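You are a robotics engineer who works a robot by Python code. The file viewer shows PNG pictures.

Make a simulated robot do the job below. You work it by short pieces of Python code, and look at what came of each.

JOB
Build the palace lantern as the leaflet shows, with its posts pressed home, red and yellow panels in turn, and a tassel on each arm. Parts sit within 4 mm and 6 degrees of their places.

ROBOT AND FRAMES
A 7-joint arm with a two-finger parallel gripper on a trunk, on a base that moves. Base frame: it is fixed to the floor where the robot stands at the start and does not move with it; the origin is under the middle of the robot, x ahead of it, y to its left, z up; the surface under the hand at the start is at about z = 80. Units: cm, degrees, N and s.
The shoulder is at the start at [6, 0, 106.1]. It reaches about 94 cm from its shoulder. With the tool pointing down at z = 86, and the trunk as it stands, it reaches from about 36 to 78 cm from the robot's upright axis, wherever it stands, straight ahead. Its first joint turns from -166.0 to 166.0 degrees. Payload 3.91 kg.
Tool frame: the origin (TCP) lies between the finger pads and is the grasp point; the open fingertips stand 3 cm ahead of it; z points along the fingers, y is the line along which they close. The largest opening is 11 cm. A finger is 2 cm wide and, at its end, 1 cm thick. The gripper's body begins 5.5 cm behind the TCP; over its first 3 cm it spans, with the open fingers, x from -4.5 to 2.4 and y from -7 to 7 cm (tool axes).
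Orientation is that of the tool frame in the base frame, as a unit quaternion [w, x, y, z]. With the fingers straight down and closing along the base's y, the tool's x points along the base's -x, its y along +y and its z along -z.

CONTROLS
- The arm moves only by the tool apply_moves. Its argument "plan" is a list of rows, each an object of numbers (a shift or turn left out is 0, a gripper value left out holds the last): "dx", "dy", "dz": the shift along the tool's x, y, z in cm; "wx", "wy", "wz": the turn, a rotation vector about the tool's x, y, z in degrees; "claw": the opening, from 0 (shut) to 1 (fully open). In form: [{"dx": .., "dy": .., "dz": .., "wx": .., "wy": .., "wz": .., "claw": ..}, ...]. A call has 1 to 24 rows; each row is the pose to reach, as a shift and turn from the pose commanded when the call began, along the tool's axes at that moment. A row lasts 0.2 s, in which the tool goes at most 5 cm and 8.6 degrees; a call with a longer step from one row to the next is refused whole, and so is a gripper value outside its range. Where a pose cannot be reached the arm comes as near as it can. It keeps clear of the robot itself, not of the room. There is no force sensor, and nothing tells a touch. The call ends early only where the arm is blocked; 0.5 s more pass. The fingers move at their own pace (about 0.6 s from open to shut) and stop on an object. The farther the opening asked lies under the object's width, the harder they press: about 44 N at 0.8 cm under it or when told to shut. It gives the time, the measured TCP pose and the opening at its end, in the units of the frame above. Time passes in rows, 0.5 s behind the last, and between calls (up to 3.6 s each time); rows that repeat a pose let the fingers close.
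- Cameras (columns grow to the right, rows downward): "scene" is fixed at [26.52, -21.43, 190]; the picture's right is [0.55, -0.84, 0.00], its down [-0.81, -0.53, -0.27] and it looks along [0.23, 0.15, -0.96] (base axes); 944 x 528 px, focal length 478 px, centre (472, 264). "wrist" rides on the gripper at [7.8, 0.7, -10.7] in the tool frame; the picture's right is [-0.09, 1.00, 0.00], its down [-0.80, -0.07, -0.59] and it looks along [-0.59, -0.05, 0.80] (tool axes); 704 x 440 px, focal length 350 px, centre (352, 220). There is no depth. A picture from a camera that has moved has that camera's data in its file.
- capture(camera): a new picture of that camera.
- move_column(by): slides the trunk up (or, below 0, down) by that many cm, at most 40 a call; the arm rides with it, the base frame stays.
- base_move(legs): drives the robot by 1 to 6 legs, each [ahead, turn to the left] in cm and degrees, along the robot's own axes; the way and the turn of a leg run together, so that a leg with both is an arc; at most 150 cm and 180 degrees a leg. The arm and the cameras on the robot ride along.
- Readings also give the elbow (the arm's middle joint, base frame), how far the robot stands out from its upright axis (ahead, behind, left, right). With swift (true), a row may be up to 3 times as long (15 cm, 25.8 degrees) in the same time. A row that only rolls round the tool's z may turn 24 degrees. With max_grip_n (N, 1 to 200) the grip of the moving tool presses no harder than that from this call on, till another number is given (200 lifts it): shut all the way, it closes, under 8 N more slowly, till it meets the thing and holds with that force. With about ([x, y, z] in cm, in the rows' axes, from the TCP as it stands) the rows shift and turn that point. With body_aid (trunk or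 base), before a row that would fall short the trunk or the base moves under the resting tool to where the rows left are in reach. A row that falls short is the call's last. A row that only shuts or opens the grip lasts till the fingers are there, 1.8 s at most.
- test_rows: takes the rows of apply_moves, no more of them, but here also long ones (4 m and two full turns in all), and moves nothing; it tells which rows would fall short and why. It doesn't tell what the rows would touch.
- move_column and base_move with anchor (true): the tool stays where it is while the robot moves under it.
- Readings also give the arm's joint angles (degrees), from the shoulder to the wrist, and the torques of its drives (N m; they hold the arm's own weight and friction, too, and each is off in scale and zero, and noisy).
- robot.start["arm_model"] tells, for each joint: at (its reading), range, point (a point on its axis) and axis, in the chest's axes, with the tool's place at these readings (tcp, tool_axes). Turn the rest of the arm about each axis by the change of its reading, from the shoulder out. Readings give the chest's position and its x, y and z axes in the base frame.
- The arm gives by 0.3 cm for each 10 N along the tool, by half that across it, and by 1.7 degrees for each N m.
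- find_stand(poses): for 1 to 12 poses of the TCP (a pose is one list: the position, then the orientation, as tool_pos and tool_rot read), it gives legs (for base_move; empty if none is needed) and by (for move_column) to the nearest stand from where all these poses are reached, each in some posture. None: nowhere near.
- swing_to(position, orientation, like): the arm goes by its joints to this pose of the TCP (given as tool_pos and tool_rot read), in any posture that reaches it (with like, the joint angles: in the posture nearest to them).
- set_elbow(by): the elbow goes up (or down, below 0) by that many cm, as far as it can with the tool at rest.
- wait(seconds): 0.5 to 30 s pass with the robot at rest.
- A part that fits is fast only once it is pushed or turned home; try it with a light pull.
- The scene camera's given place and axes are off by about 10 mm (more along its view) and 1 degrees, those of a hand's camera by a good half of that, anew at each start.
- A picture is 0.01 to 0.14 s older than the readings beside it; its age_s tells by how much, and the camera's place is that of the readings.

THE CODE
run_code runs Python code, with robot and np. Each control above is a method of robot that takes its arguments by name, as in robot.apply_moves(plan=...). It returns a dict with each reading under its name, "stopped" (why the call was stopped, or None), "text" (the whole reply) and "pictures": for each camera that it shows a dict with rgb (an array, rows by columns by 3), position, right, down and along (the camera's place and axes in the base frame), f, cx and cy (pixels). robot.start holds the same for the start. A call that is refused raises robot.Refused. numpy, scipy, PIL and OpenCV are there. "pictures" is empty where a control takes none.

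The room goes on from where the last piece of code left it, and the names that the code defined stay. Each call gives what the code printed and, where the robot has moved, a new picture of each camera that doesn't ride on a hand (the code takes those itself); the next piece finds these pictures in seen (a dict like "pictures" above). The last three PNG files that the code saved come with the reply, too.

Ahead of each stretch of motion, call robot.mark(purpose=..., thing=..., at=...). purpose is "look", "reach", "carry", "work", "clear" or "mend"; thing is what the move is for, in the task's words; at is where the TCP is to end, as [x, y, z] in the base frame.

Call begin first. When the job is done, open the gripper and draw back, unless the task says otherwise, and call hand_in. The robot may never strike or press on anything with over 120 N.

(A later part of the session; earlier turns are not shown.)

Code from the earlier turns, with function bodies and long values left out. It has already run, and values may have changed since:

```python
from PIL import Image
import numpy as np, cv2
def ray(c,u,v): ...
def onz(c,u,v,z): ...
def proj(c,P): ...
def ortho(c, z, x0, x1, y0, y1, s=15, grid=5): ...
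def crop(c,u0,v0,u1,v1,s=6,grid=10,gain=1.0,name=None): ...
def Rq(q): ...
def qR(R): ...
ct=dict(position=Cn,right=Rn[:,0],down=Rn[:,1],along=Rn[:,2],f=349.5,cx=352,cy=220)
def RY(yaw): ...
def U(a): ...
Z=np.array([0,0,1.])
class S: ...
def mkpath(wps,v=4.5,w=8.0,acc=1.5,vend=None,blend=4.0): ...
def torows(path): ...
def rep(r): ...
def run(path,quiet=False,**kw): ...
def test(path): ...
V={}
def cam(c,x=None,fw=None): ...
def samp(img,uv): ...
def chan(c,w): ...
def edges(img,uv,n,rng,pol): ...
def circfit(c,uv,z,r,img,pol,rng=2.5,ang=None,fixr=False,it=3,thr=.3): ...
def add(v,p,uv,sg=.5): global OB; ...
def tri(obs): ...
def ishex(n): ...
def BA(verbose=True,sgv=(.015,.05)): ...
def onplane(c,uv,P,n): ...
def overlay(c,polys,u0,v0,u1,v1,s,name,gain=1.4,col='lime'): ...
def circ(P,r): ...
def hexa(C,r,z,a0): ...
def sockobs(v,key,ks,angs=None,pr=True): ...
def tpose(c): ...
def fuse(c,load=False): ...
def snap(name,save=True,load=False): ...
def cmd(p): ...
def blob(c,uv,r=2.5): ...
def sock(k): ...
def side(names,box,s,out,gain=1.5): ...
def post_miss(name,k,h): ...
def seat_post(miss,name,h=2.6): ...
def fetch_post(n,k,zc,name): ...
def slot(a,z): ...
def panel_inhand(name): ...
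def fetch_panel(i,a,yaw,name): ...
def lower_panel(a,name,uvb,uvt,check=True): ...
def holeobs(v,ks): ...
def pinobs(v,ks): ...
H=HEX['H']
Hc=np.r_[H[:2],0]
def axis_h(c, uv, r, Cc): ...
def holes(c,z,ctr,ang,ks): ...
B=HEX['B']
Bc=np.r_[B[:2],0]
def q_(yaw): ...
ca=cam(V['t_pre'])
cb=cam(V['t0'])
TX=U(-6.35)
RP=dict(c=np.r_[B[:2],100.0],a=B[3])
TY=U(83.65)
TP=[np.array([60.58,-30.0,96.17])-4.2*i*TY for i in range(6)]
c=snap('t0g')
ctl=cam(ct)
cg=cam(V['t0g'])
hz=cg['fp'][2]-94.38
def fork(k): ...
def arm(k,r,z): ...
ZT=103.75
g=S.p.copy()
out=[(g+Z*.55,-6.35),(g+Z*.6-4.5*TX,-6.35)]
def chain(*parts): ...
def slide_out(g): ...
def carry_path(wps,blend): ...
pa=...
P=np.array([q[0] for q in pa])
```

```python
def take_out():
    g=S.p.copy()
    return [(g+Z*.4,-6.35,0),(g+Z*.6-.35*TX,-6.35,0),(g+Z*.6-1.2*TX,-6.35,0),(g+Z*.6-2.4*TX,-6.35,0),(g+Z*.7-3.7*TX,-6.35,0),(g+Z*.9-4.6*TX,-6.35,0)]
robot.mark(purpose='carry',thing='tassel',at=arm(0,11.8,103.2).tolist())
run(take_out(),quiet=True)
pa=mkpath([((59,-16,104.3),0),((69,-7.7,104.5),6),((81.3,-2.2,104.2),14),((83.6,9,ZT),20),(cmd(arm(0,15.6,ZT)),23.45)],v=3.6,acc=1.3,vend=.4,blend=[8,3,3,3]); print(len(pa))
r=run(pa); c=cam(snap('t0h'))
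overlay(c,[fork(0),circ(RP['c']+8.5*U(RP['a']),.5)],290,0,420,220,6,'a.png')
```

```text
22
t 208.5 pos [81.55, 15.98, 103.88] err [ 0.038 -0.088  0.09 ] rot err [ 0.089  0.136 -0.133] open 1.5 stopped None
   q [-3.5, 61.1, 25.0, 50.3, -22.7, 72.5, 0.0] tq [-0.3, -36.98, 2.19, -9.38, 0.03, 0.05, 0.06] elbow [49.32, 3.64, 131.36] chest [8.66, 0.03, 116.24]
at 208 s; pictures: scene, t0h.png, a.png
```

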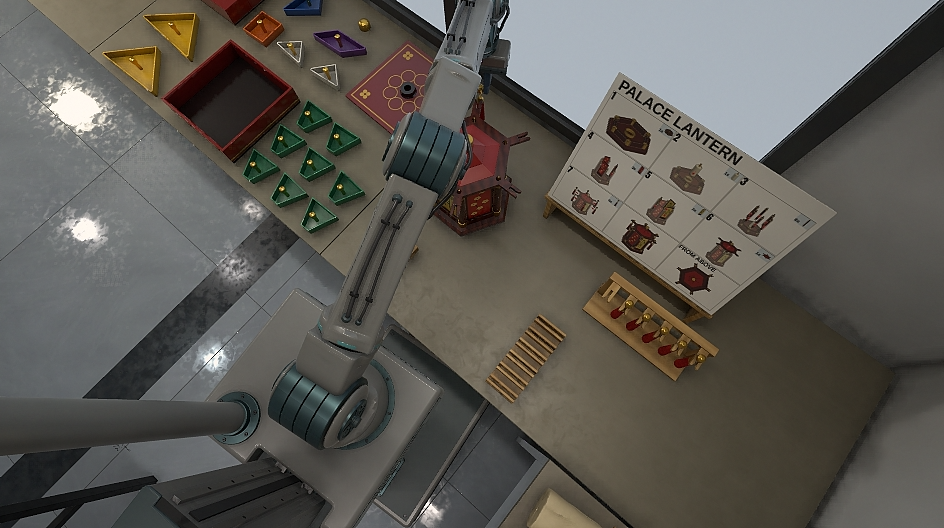

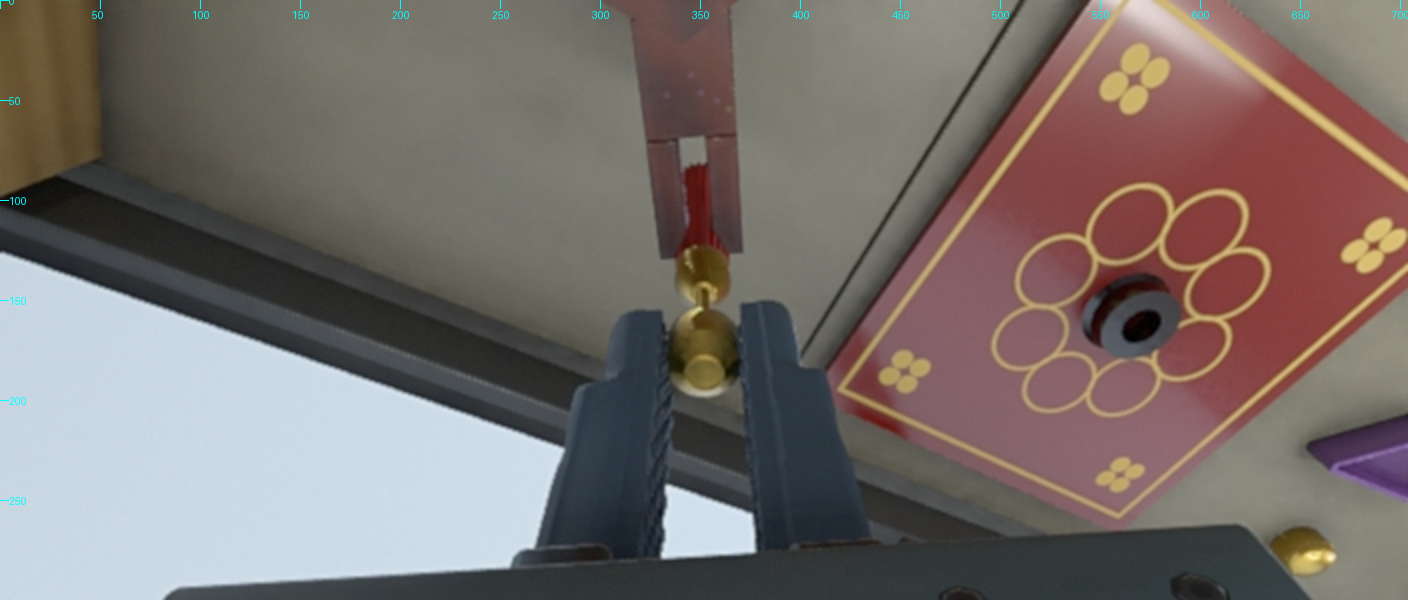

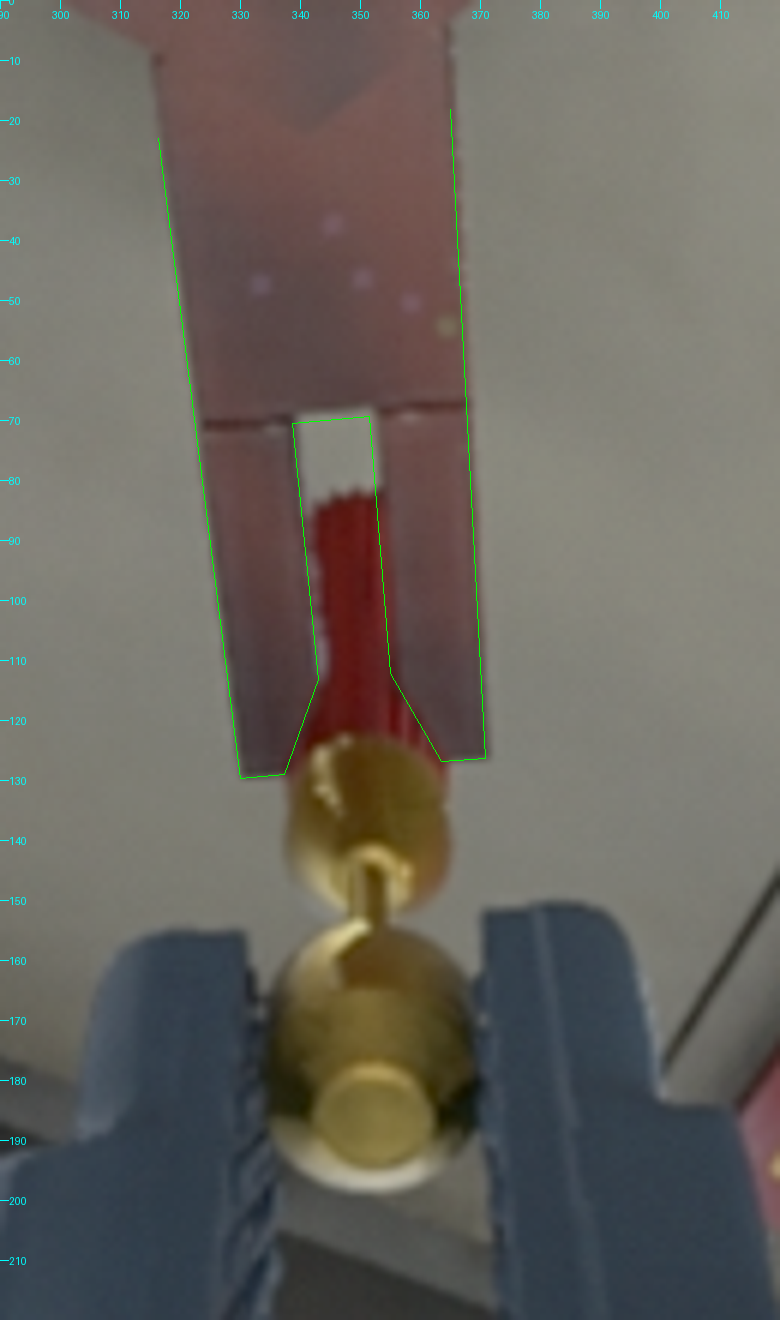

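```python
def hang(k,inh,name,lat=0.):
    off=-S.R@np.r_[inh[:2],0]+lat*U(RP['a']+60*k+90)
    robot.mark(purpose='carry',thing='tassel',at=(arm(k,11.8,103.2)+off).tolist())
    r=run(mkpath([(cmd(arm(k,14.2,ZT-.05)+off),S.yaw),(cmd(arm(k,11.82,ZT-.1)+off),S.yaw),(cmd(arm(k,11.82,103.2)+off),S.yaw)],v=.7,acc=.4,vend=.2,blend=[.5,.15]))
    c=cam(snap(name+'s',save=False,load=True))
    d=c['fp']+c['fR']@np.r_[inh[:2],3.2]-RP['c']; print('head r %.2f lat %.2f dz %.2f'%(d@U(RP['a']+60*k),d@U(RP['a']+60*k+90),d[2]))
    return c
c=hang(0,np.array([.09,.02]),'t0',.01)
overlay(c,[fork(0),circ(RP['c']+8.5*U(RP['a']),.5)],290,40,420,240,6,'a.png')
```

```text
t 210.4 pos [78.16, 14.51, 103.34] err [ 0.03 -0.08  0.1 ] rot err [ 0.089  0.136 -0.133] open 1.5 stopped None
   q [-0.3, 54.6, 25.0, 64.9, -22.2, 65.0, 1.8] tq [-0.01, -36.0, 2.28, -8.56, -0.04, 0.01, 0.0] elbow [47.45, 1.54, 135.68] chest [8.67, 0.04, 116.24]
head r 11.85 lat -0.15 dz 0.14
at 210 s; pictures: scene, a.png
```

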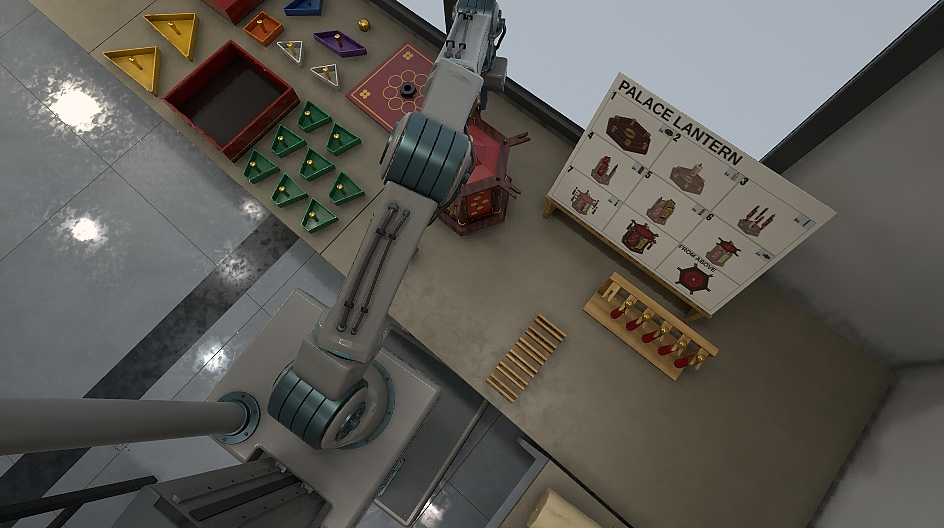

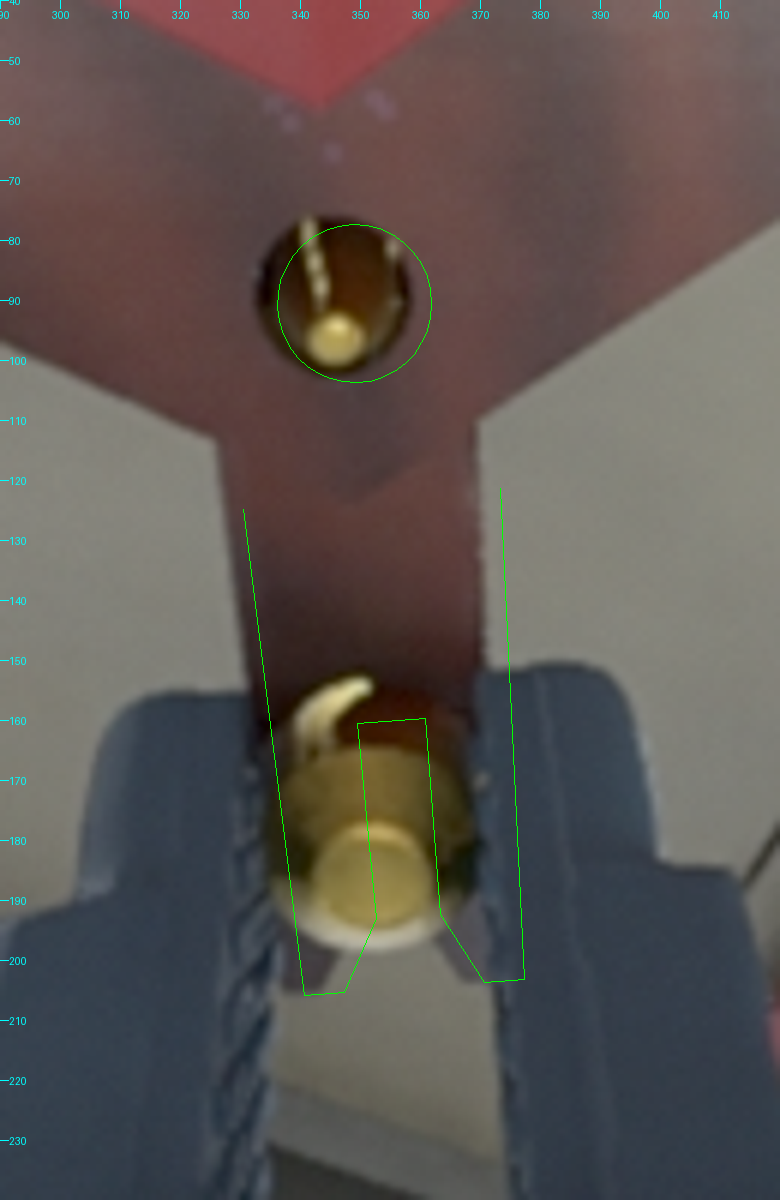

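```python
def head_inhand(c):
    hz=c['fp'][2]-94.38; t=dict(ctl,rgb=c['rgb'])
    # template match against the first grip
    A=cv2.cvtColor(V['t0g']['rgb'],cv2.COLOR_RGB2GRAY)[160:199,337:367]; Bi=cv2.cvtColor(c['rgb'],cv2.COLOR_RGB2GRAY)[150:209,331:373]
    A=cv2.resize(A,None,fx=4,fy=4,interpolation=cv2.INTER_CUBIC);Bi=cv2.resize(Bi,None,fx=4,fy=4,interpolation=cv2.INTER_CUBIC)
    m=cv2.matchTemplate(Bi,A,cv2.TM_CCOEFF_NORMED); _,s,_,l=cv2.minMaxLoc(m)
    uv=np.array([352.7+l[0]/4-6,186.2+l[1]/4-10]); P=onz(ctl,*uv,hz); print('head px',uv,'score %.2f'%s,'in hand',P); return P
def next_tassel(i,zc,name,prev):
    robot.mark(purpose='clear',thing='tassel',at=[float(S.p[0]),float(S.p[1]),zc])
    run([(S.p,S.yaw,2.6/11)],quiet=True); snap(prev+'r',save=False)
    g=cmd(TP[i]+[-.07,-.03,0])
    robot.mark(purpose='reach',thing='tassel',at=TP[i].tolist())
    run(mkpath([(np.r_[S.p[:2],zc],S.yaw,2.6),(np.r_[g[:2],105],-6.35,2.8),(g,-6.35,2.8)],vend=.4,blend=[2.2,4]))
    r=run([(S.p,S.yaw,0.0)],quiet=True); print('grip',r['opening']); assert 1.35<r['opening']<1.65
    c=snap(name+'g',save=False); return head_inhand(c)
def bring(k,wps,blend,yaw,name,inh):
    robot.mark(purpose='carry',thing='tassel',at=arm(k,11.8,103.2).tolist())
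    run(take_out(),quiet=True)
    off=-RY(yaw)@np.r_[inh[:2],0]
    pa=mkpath(wps+[(cmd(arm(k,15.6,ZT)+off),yaw)],v=4.0,acc=1.3,vend=.4,blend=blend)
    P=np.array([q[0] for q in pa]); cl=min(min(np.linalg.norm(p[:2]-arm(j,13.84,0)[:2]) for j in range(6) if j!=k) for p in P); print('rows',len(pa),'clear of other tips',cl,'min r',np.linalg.norm(P[:,:2]-RP['c'][:2],axis=1).min())
    run(pa); c=cam(snap(name+'h'))
    a_=crop(V[name+'g'],290,40,420,240,6,10,1.4); overlay(c,[fork(k),circ(RP['c']+8.5*U(RP['a']+60*k),.5)],290,40,420,240,6,'a.png')
    b_=Image.open('a.png');W=Image.new('RGB',(1560,1200));W.paste(a_,(0,0));W.paste(b_,(780,0));W.save('a.png')
inh=next_tassel(1,108.5,'t1','t0')
bring(5,[((58.5,-17,104.3),-10),((69,-7.7,104.5),-22),((78,-3.2,ZT),-33)],[8,3,2],-36.55,'t1',inh)
```

```text
t 215.8 pos [60.06, -34.22, 96.1] err [ 0.015  0.004 -0.11 ] rot err [0.127 0.222 0.162] open 2.78 stopped None
   q [46.9, 47.4, 14.9, 90.3, -15.7, 44.5, -19.3] tq [-0.4, -32.32, 1.22, -7.57, 0.01, 0.01, 0.06] elbow [36.11, -21.8, 139.15] chest [8.65, 0.04, 116.14]
grip 1.47
head px [352.95 189.2 ] score 0.95 in hand [-0.036  0.02   1.722]
rows 18 clear of other tips 5.512039980293317 min r 15.575614388132228
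t 222.4 pos [79.79, 0.42, 103.78] err [ 0.099 -0.156 -0.01 ] rot err [ 0.182 -0.181  0.187] open 1.47 stopped None
   q [5.2, 51.8, 11.0, 65.6, -9.5, 63.2, 42.3] tq [-0.3, -35.06, 1.32, -9.18, -0.01, -0.04, 0.01] elbow [46.77, -2.46, 136.74] chest [8.64, 0.05, 116.11]
at 222 s; pictures: scene, t1h.png, a.png
```

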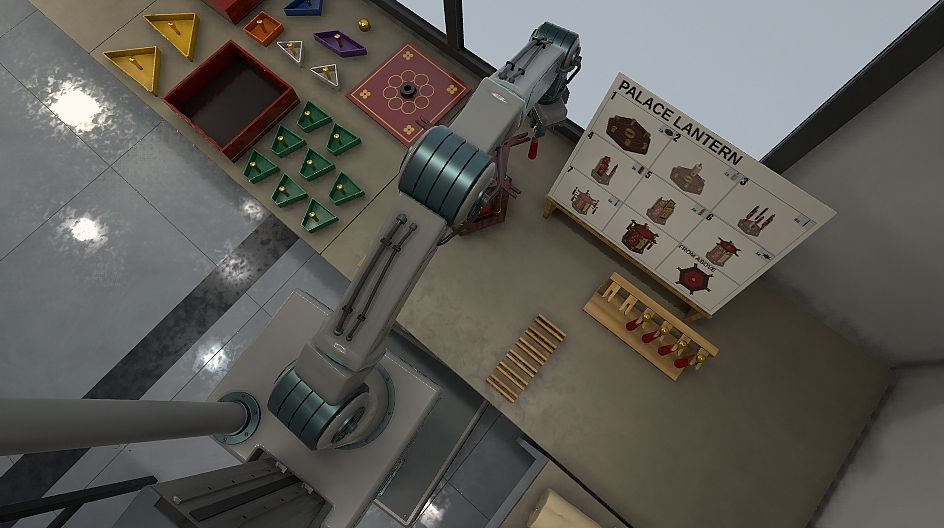

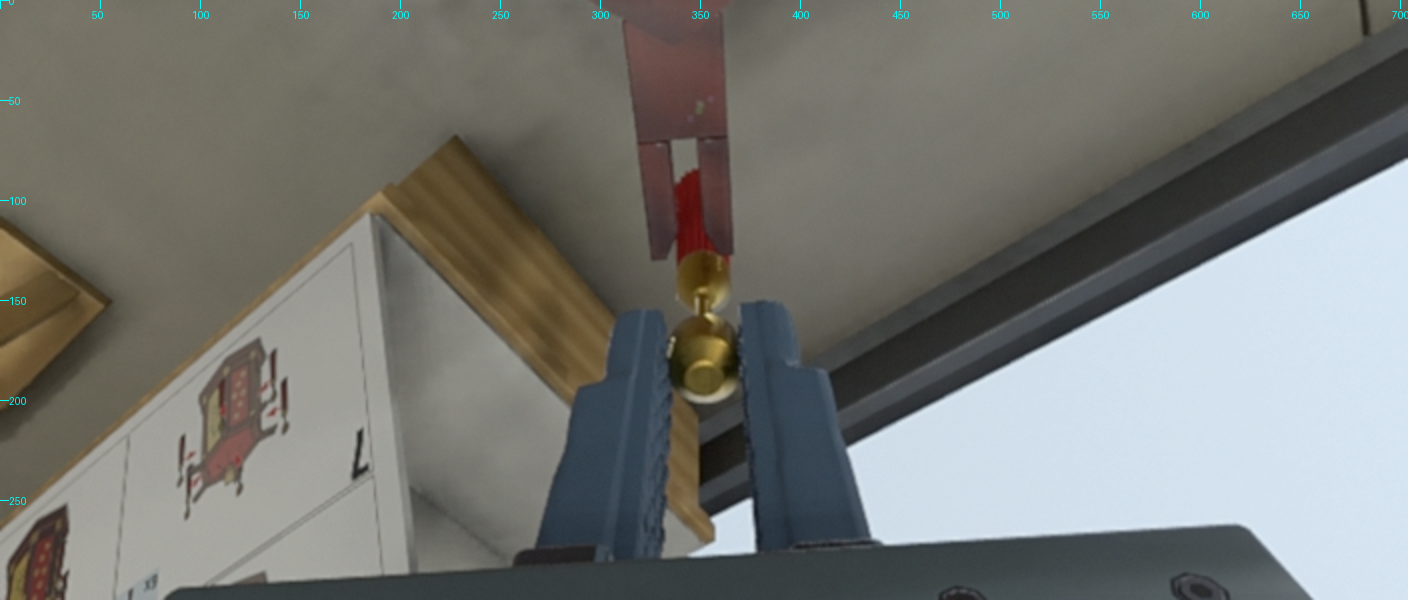

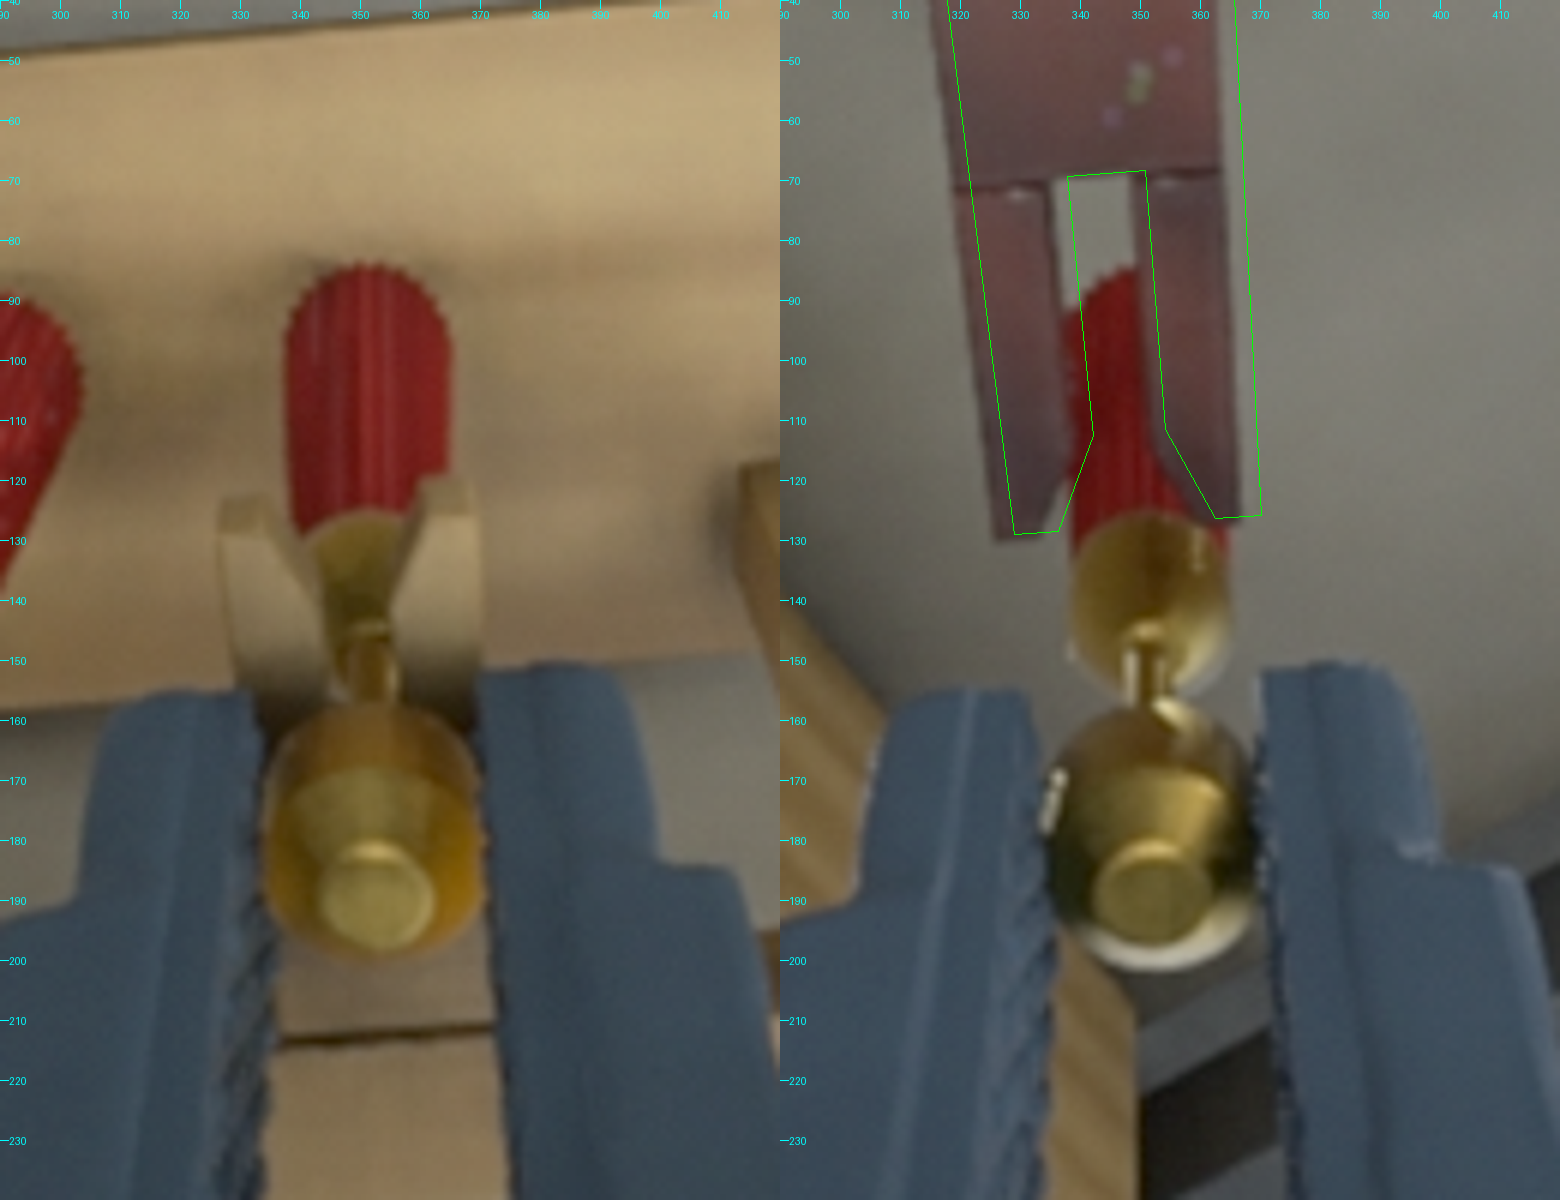

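```python
c=hang(5,inh,'t1',-.1)
overlay(c,[fork(5),circ(RP['c']+8.5*U(RP['a']+300),.5)],290,40,420,240,6,'a.png')
crop(V['t0r'],290,40,420,240,6,10,1.4,'b.png')
```

```text
t 224.4 pos [76.72, 2.66, 103.24] err [ 0.125 -0.086 -0.   ] rot err [ 0.182 -0.181  0.187] open 1.47 stopped None
   q [3.9, 47.4, 10.9, 75.2, -9.2, 58.0, 44.8] tq [0.02, -33.4, 1.01, -9.38, 0.01, -0.02, -0.01] elbow [45.29, -1.51, 139.14] chest [8.65, 0.05, 116.11]
head r 11.91 lat -0.10 dz 0.11
at 224 s; pictures: scene, a.png, b.png
```

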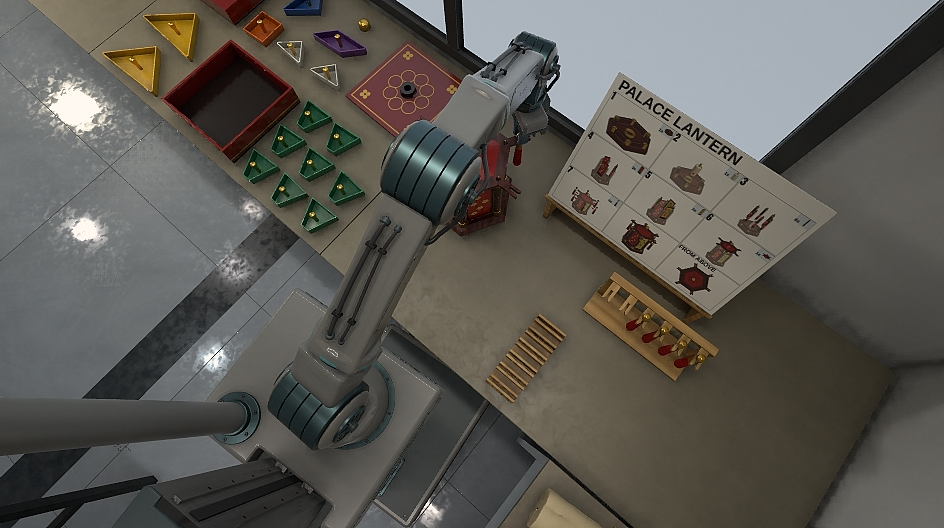

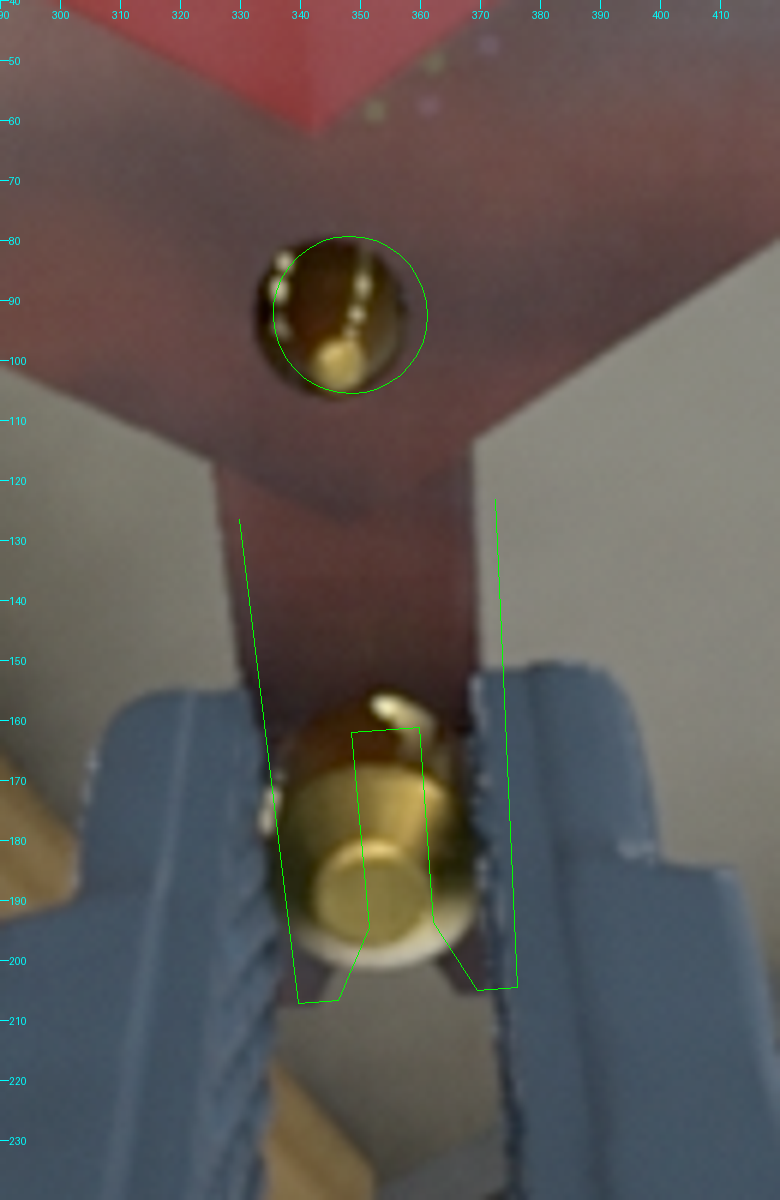

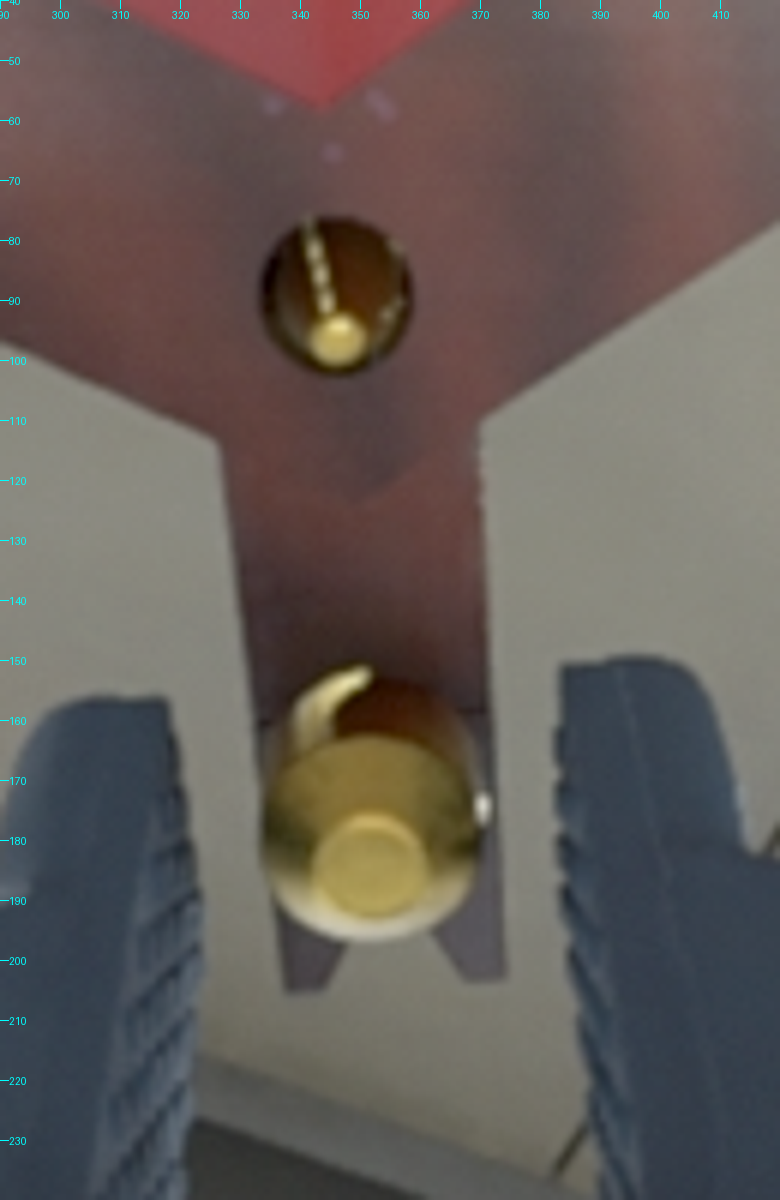

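```python
def hang(k,inh,name,lat=0.):
    off=-S.R@np.r_[inh[:2],0]+lat*U(RP['a']+60*k+90)
    robot.mark(purpose='carry',thing='tassel',at=(arm(k,11.8,103.15)+off).tolist())
    r=run(mkpath([(cmd(arm(k,14.2,ZT-.05)+off),S.yaw),(cmd(arm(k,11.8,ZT-.1)+off),S.yaw),(cmd(arm(k,11.8,103.12)+off),S.yaw)],v=.7,acc=.4,vend=.2,blend=[.5,.15]))
    c=cam(snap(name+'s',save=False,load=True))
    d=c['fp']+c['fR']@np.r_[inh[:2],3.2]-RP['c']; print('head r %.2f lat %.2f dz %.2f'%(d@U(RP['a']+60*k),d@U(RP['a']+60*k+90),d[2]))
    return c
inh=next_tassel(2,108.5,'t2','t1')
bring(4,[((57.5,-22,103.5),-6.35),(arm(4,20,ZT),-6.35)],[8,3],-6.35,'t2',inh)
overlay(cam(V['t2h']),[fork(4),circ(RP['c']+8.5*U(RP['a']+240),.5)],300,100,560,240,6,'b.png')
```

```text
t 229.3 pos [59.48, -38.29, 96.08] err [-0.101  0.108 -0.13 ] rot err [ 0.108 -0.121 -0.188] open 2.68 stopped None
   q [49.6, 49.8, 14.1, 85.0, -14.5, 46.9, -23.8] tq [-0.43, -33.21, 1.58, -7.81, -0.03, 0.01, 0.01] elbow [35.71, -23.35, 137.48] chest [8.66, -0.03, 115.9]
grip 1.47
head px [353.2  191.45] score 0.92 in hand [-0.156  0.02   1.74 ]
rows 15 clear of other tips 14.698412337704685 min r 15.641607580412897
t 235.3 pos [65.21, -5.58, 103.88] err [-0.053  0.061  0.09 ] rot err [ 0.108 -0.121 -0.188] open 1.47 stopped None
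   q [20.6, 33.2, 18.9, 102.9, -14.2, 46.0, 11.8] tq [-0.01, -26.62, 1.63, -7.84, 0.1, 0.0, -0.03] elbow [37.32, -7.32, 146.02] chest [8.6, -0.07, 116.21]
at 235 s; pictures: scene, t2h.png, a.png, b.png
```

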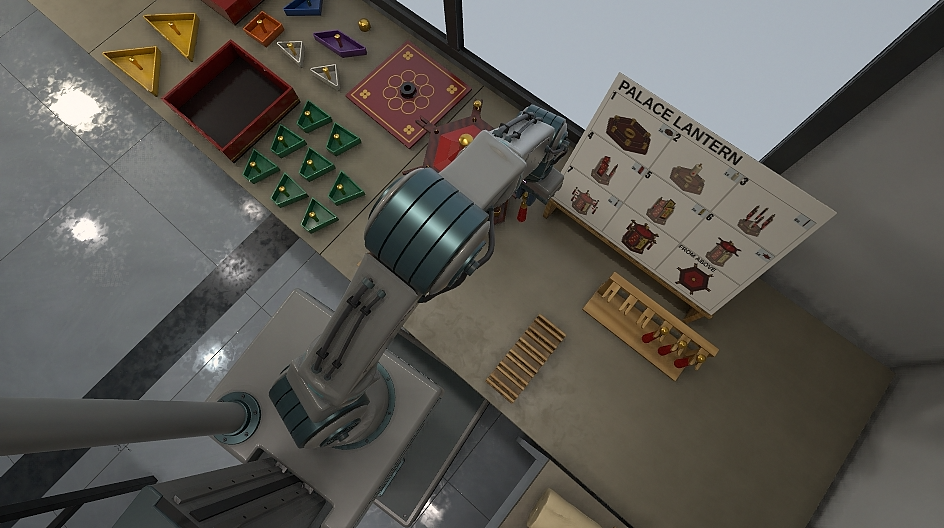

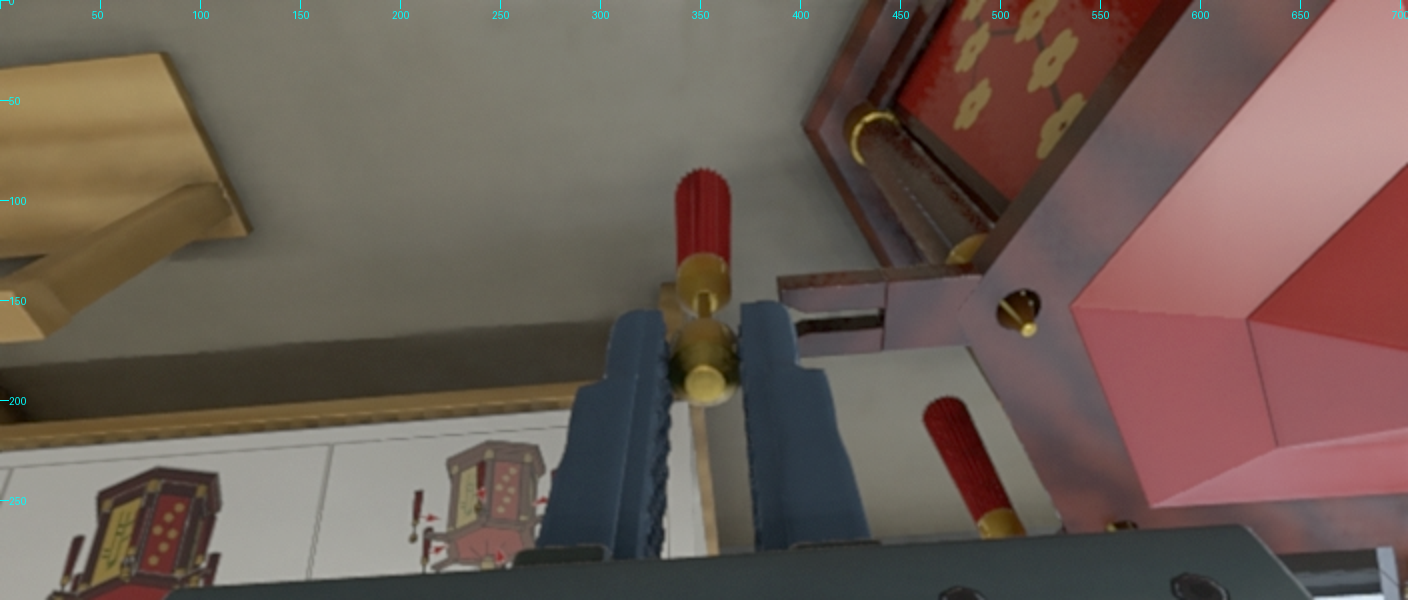

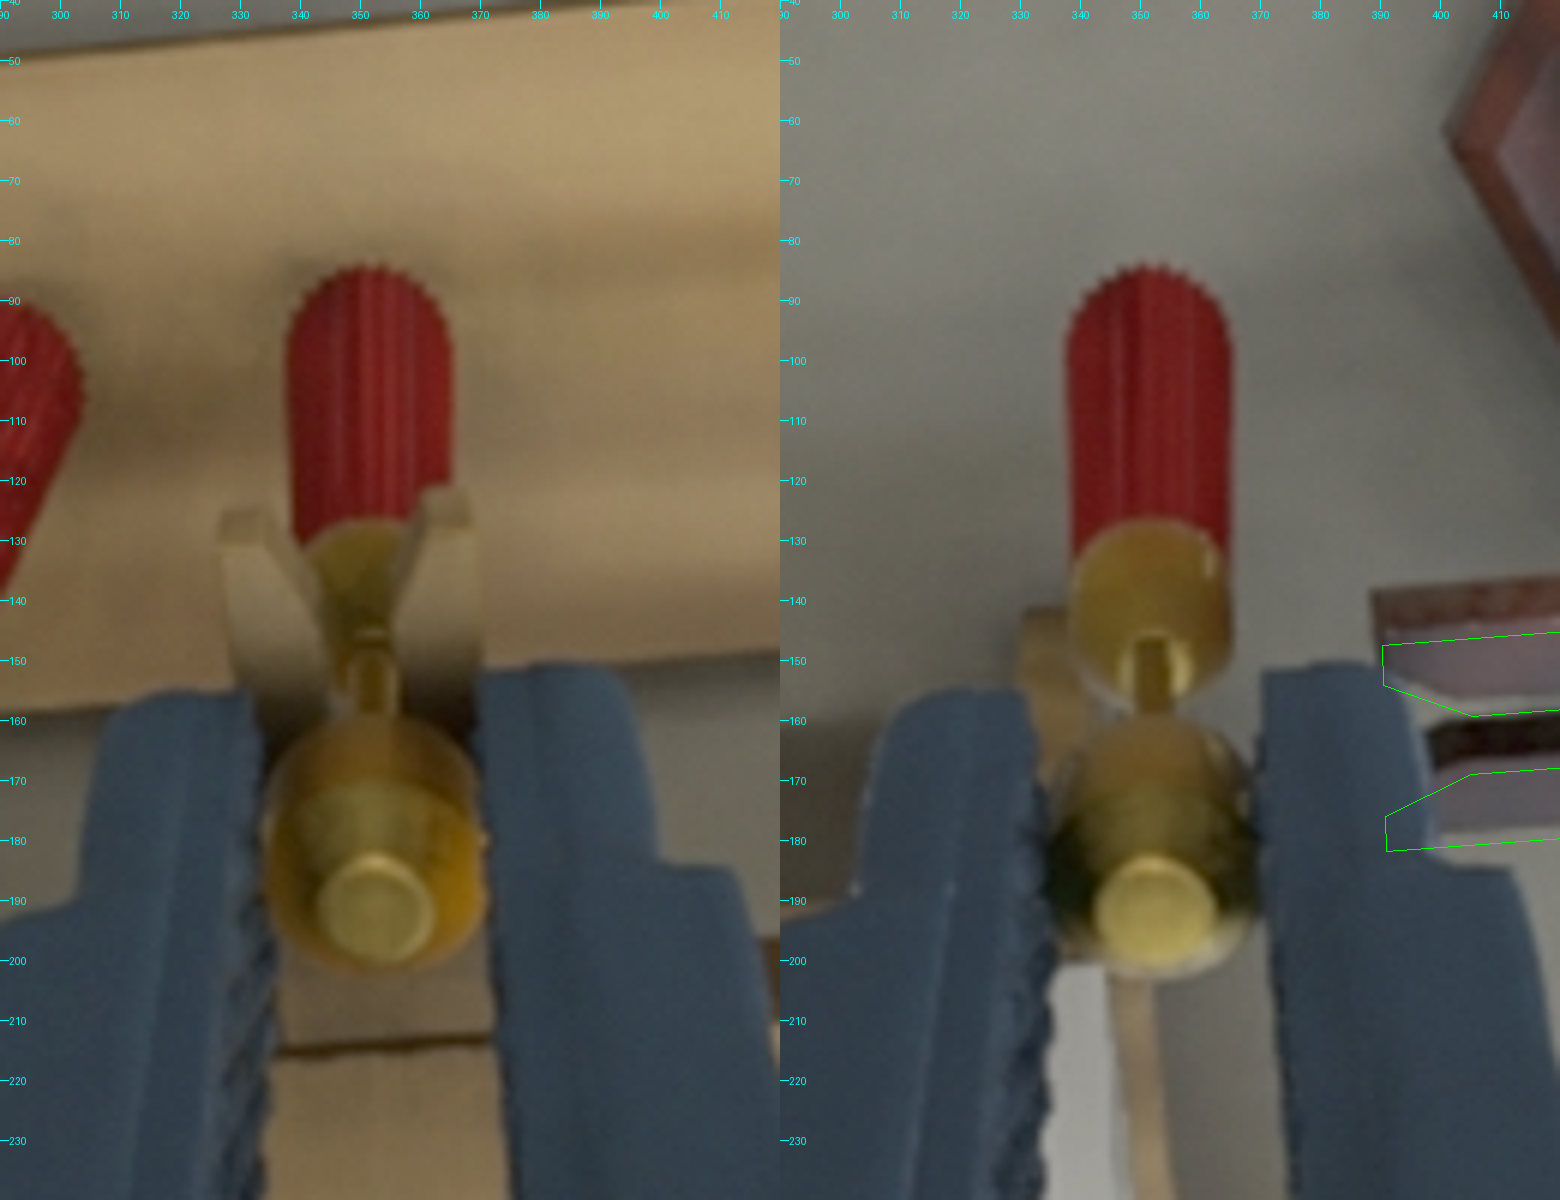

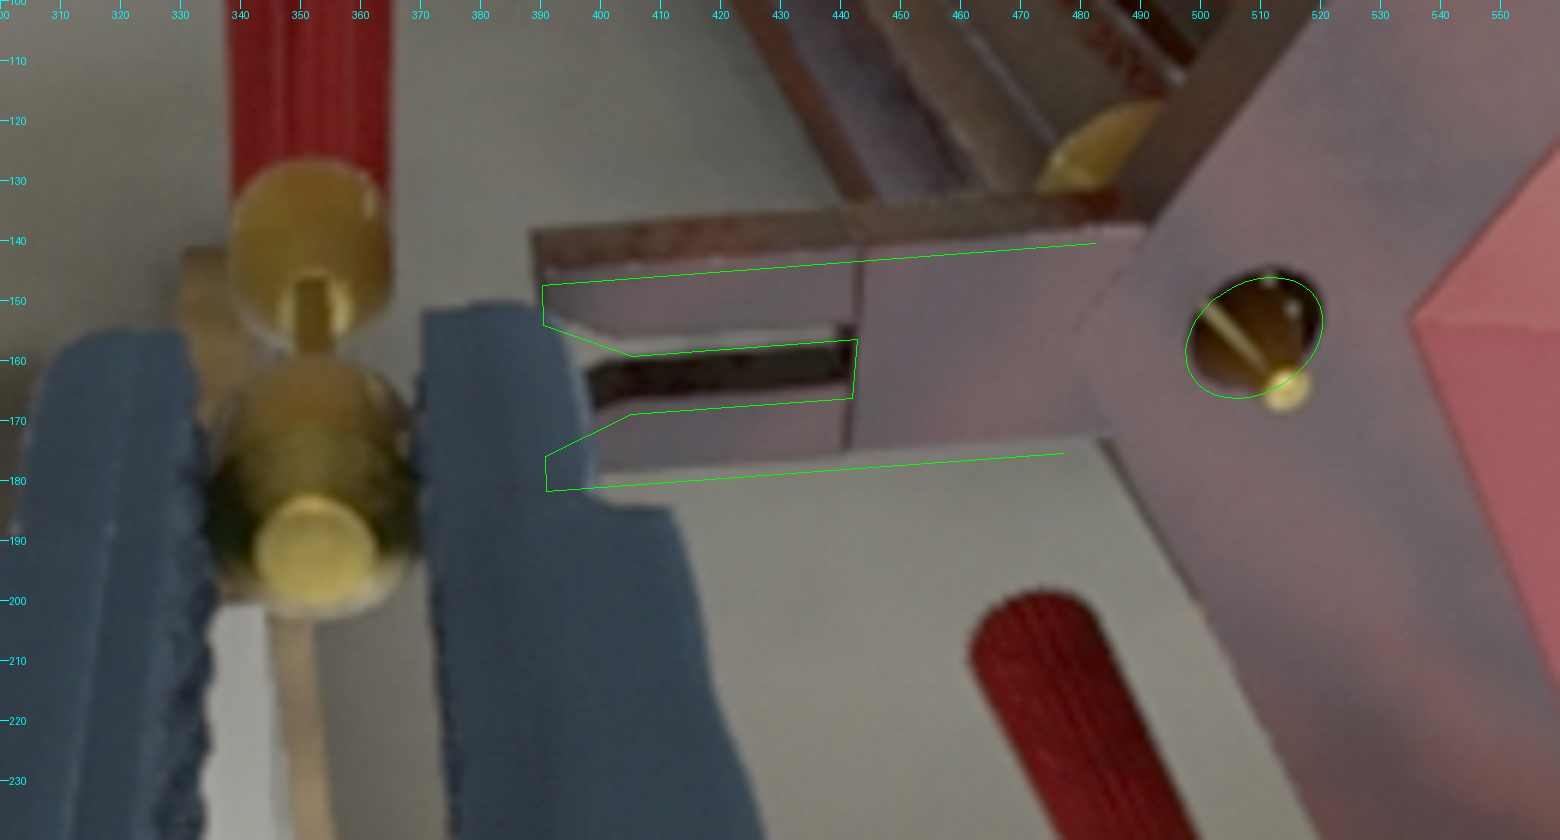

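```python
RP['a']=23.0
c=hang(4,inh,'t2')
overlay(c,[fork(4),circ(RP['c']+8.5*U(RP['a']+240),.5)],270,100,480,240,7,'a.png')
```

```text
t 237.4 pos [65.62, -1.83, 103.18] err [0.016 0.025 0.02 ] rot err [ 0.114 -0.006 -0.188] open 1.47 stopped None
   q [16.1, 34.0, 18.6, 102.8, -14.4, 45.4, 16.2] tq [-0.63, -26.93, 1.38, -8.11, -0.1, -0.03, 0.04] elbow [38.3, -5.62, 145.59] chest [8.6, -0.04, 116.21]
head r 11.76 lat 0.08 dz 0.06
at 237 s; pictures: scene, a.png
```

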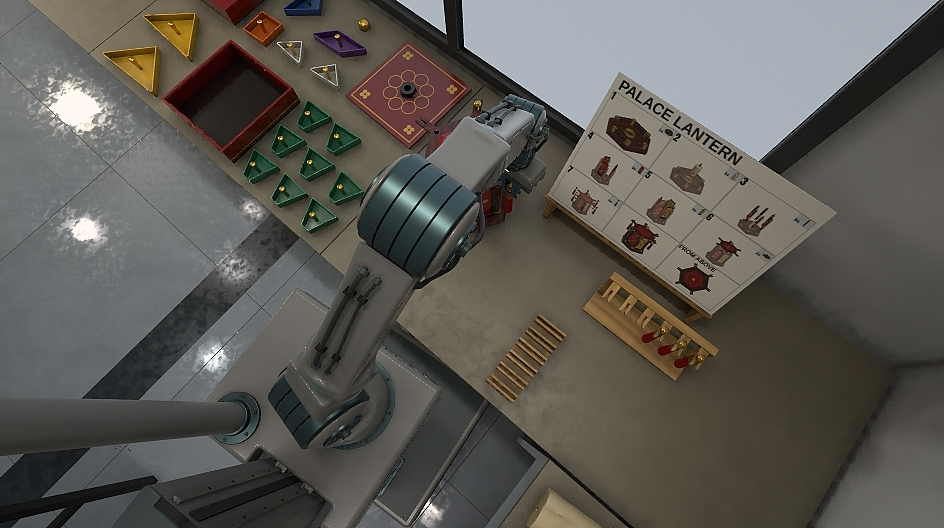

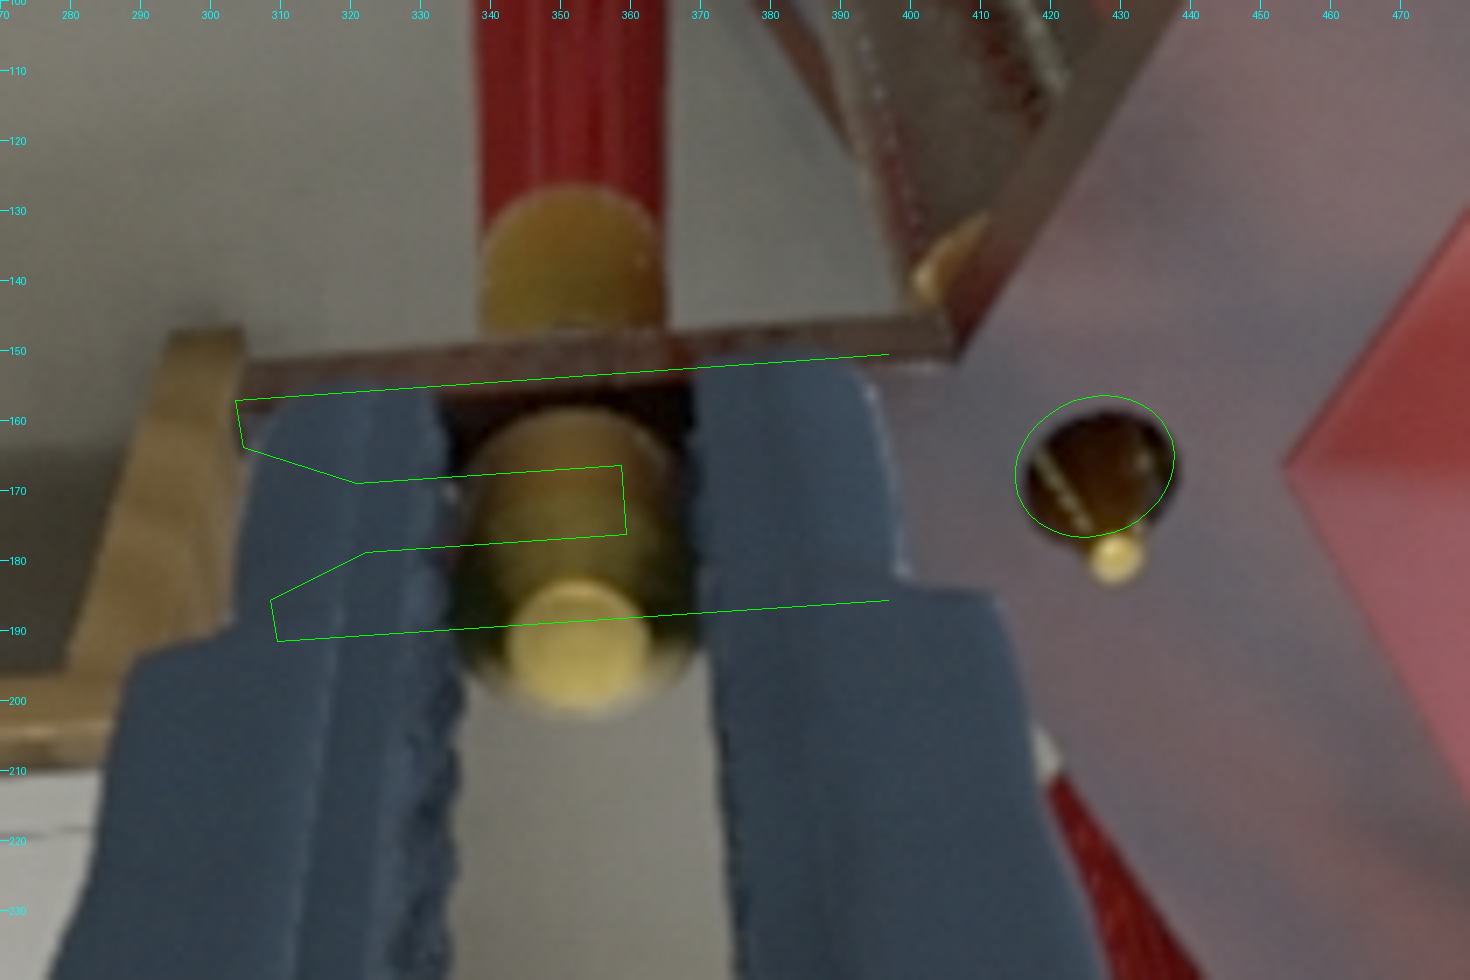

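```python
def bring(k,wps,blend,yaw,name,inh,v=4.0):
    off=-RY(yaw)@np.r_[inh[:2],0]
    g=S.p.copy(); to=take_out(); S.p=to[-1][0]
    pa=mkpath(wps+[(cmd(arm(k,15.6,ZT)+off),yaw)],v=v,acc=1.4,vend=.45,blend=blend); S.p=g
    P=np.array([q[0] for q in pa]); cl=min(min(np.linalg.norm(p[:2]-arm(j,13.84,0)[:2]) for j in range(6) if j!=k) for p in P); print('rows',len(pa),'clear of other tips',cl,'min r',np.linalg.norm(P[:,:2]-RP['c'][:2],axis=1).min())
    assert cl>2.9
    robot.mark(purpose='carry',thing='tassel',at=arm(k,11.8,103.2).tolist())
    if len(pa)+len(to)<=24: pa=to+pa
    else: run(to,quiet=True)
    run(pa); c=cam(snap(name+'h'))
    overlay(c,[fork(k),circ(RP['c']+8.5*U(RP['a']+60*k),.5)],170,40,470,260,5,'a.png')
inh=next_tassel(3,108.5,'t3','t2')
bring(1,[((52.5,-22,103.5),-6.35),((50,3.5,104),-6.35),((51.5,20.5,104),-6.35),((62,27.3,ZT),-6.35)],[8,4,4,3],-6.35,'t3',inh,v=4.7)
crop(V['t2r'],270,100,480,240,7,10,1.4,'b.png')
```

```text
t 242.1 pos [59.11, -42.59, 96.1] err [-0.006 -0.017 -0.11 ] rot err [ 0.127  0.223 -0.073] open 2.78 stopped None
   q [51.3, 53.1, 12.6, 77.8, -13.0, 50.7, -28.9] tq [-0.46, -34.19, 1.46, -7.76, -0.07, 0.0, 0.04] elbow [35.8, -25.19, 135.91] chest [8.6, -0.07, 116.2]
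grip 1.5
head px [353.2 192.7] score 0.86 in hand [-0.202  0.017  1.716]
rows 24 clear of other tips 4.311422227050453 min r 15.562535649337804
t 250.1 pos [69.01, 25.28, 103.98] err [ 0.112 -0.07   0.19 ] rot err [ 0.223 -0.127 -0.073] open 1.5 stopped None
   q [-11.4, 45.2, 21.9, 81.1, -18.2, 57.0, 43.7] tq [-0.3, -32.61, 2.13, -8.29, -0.04, -0.03, 0.03] elbow [43.04, 7.07, 140.55] chest [8.55, -0.0, 116.04]
at 250 s; pictures: scene, t3h.png, a.png, b.png
```

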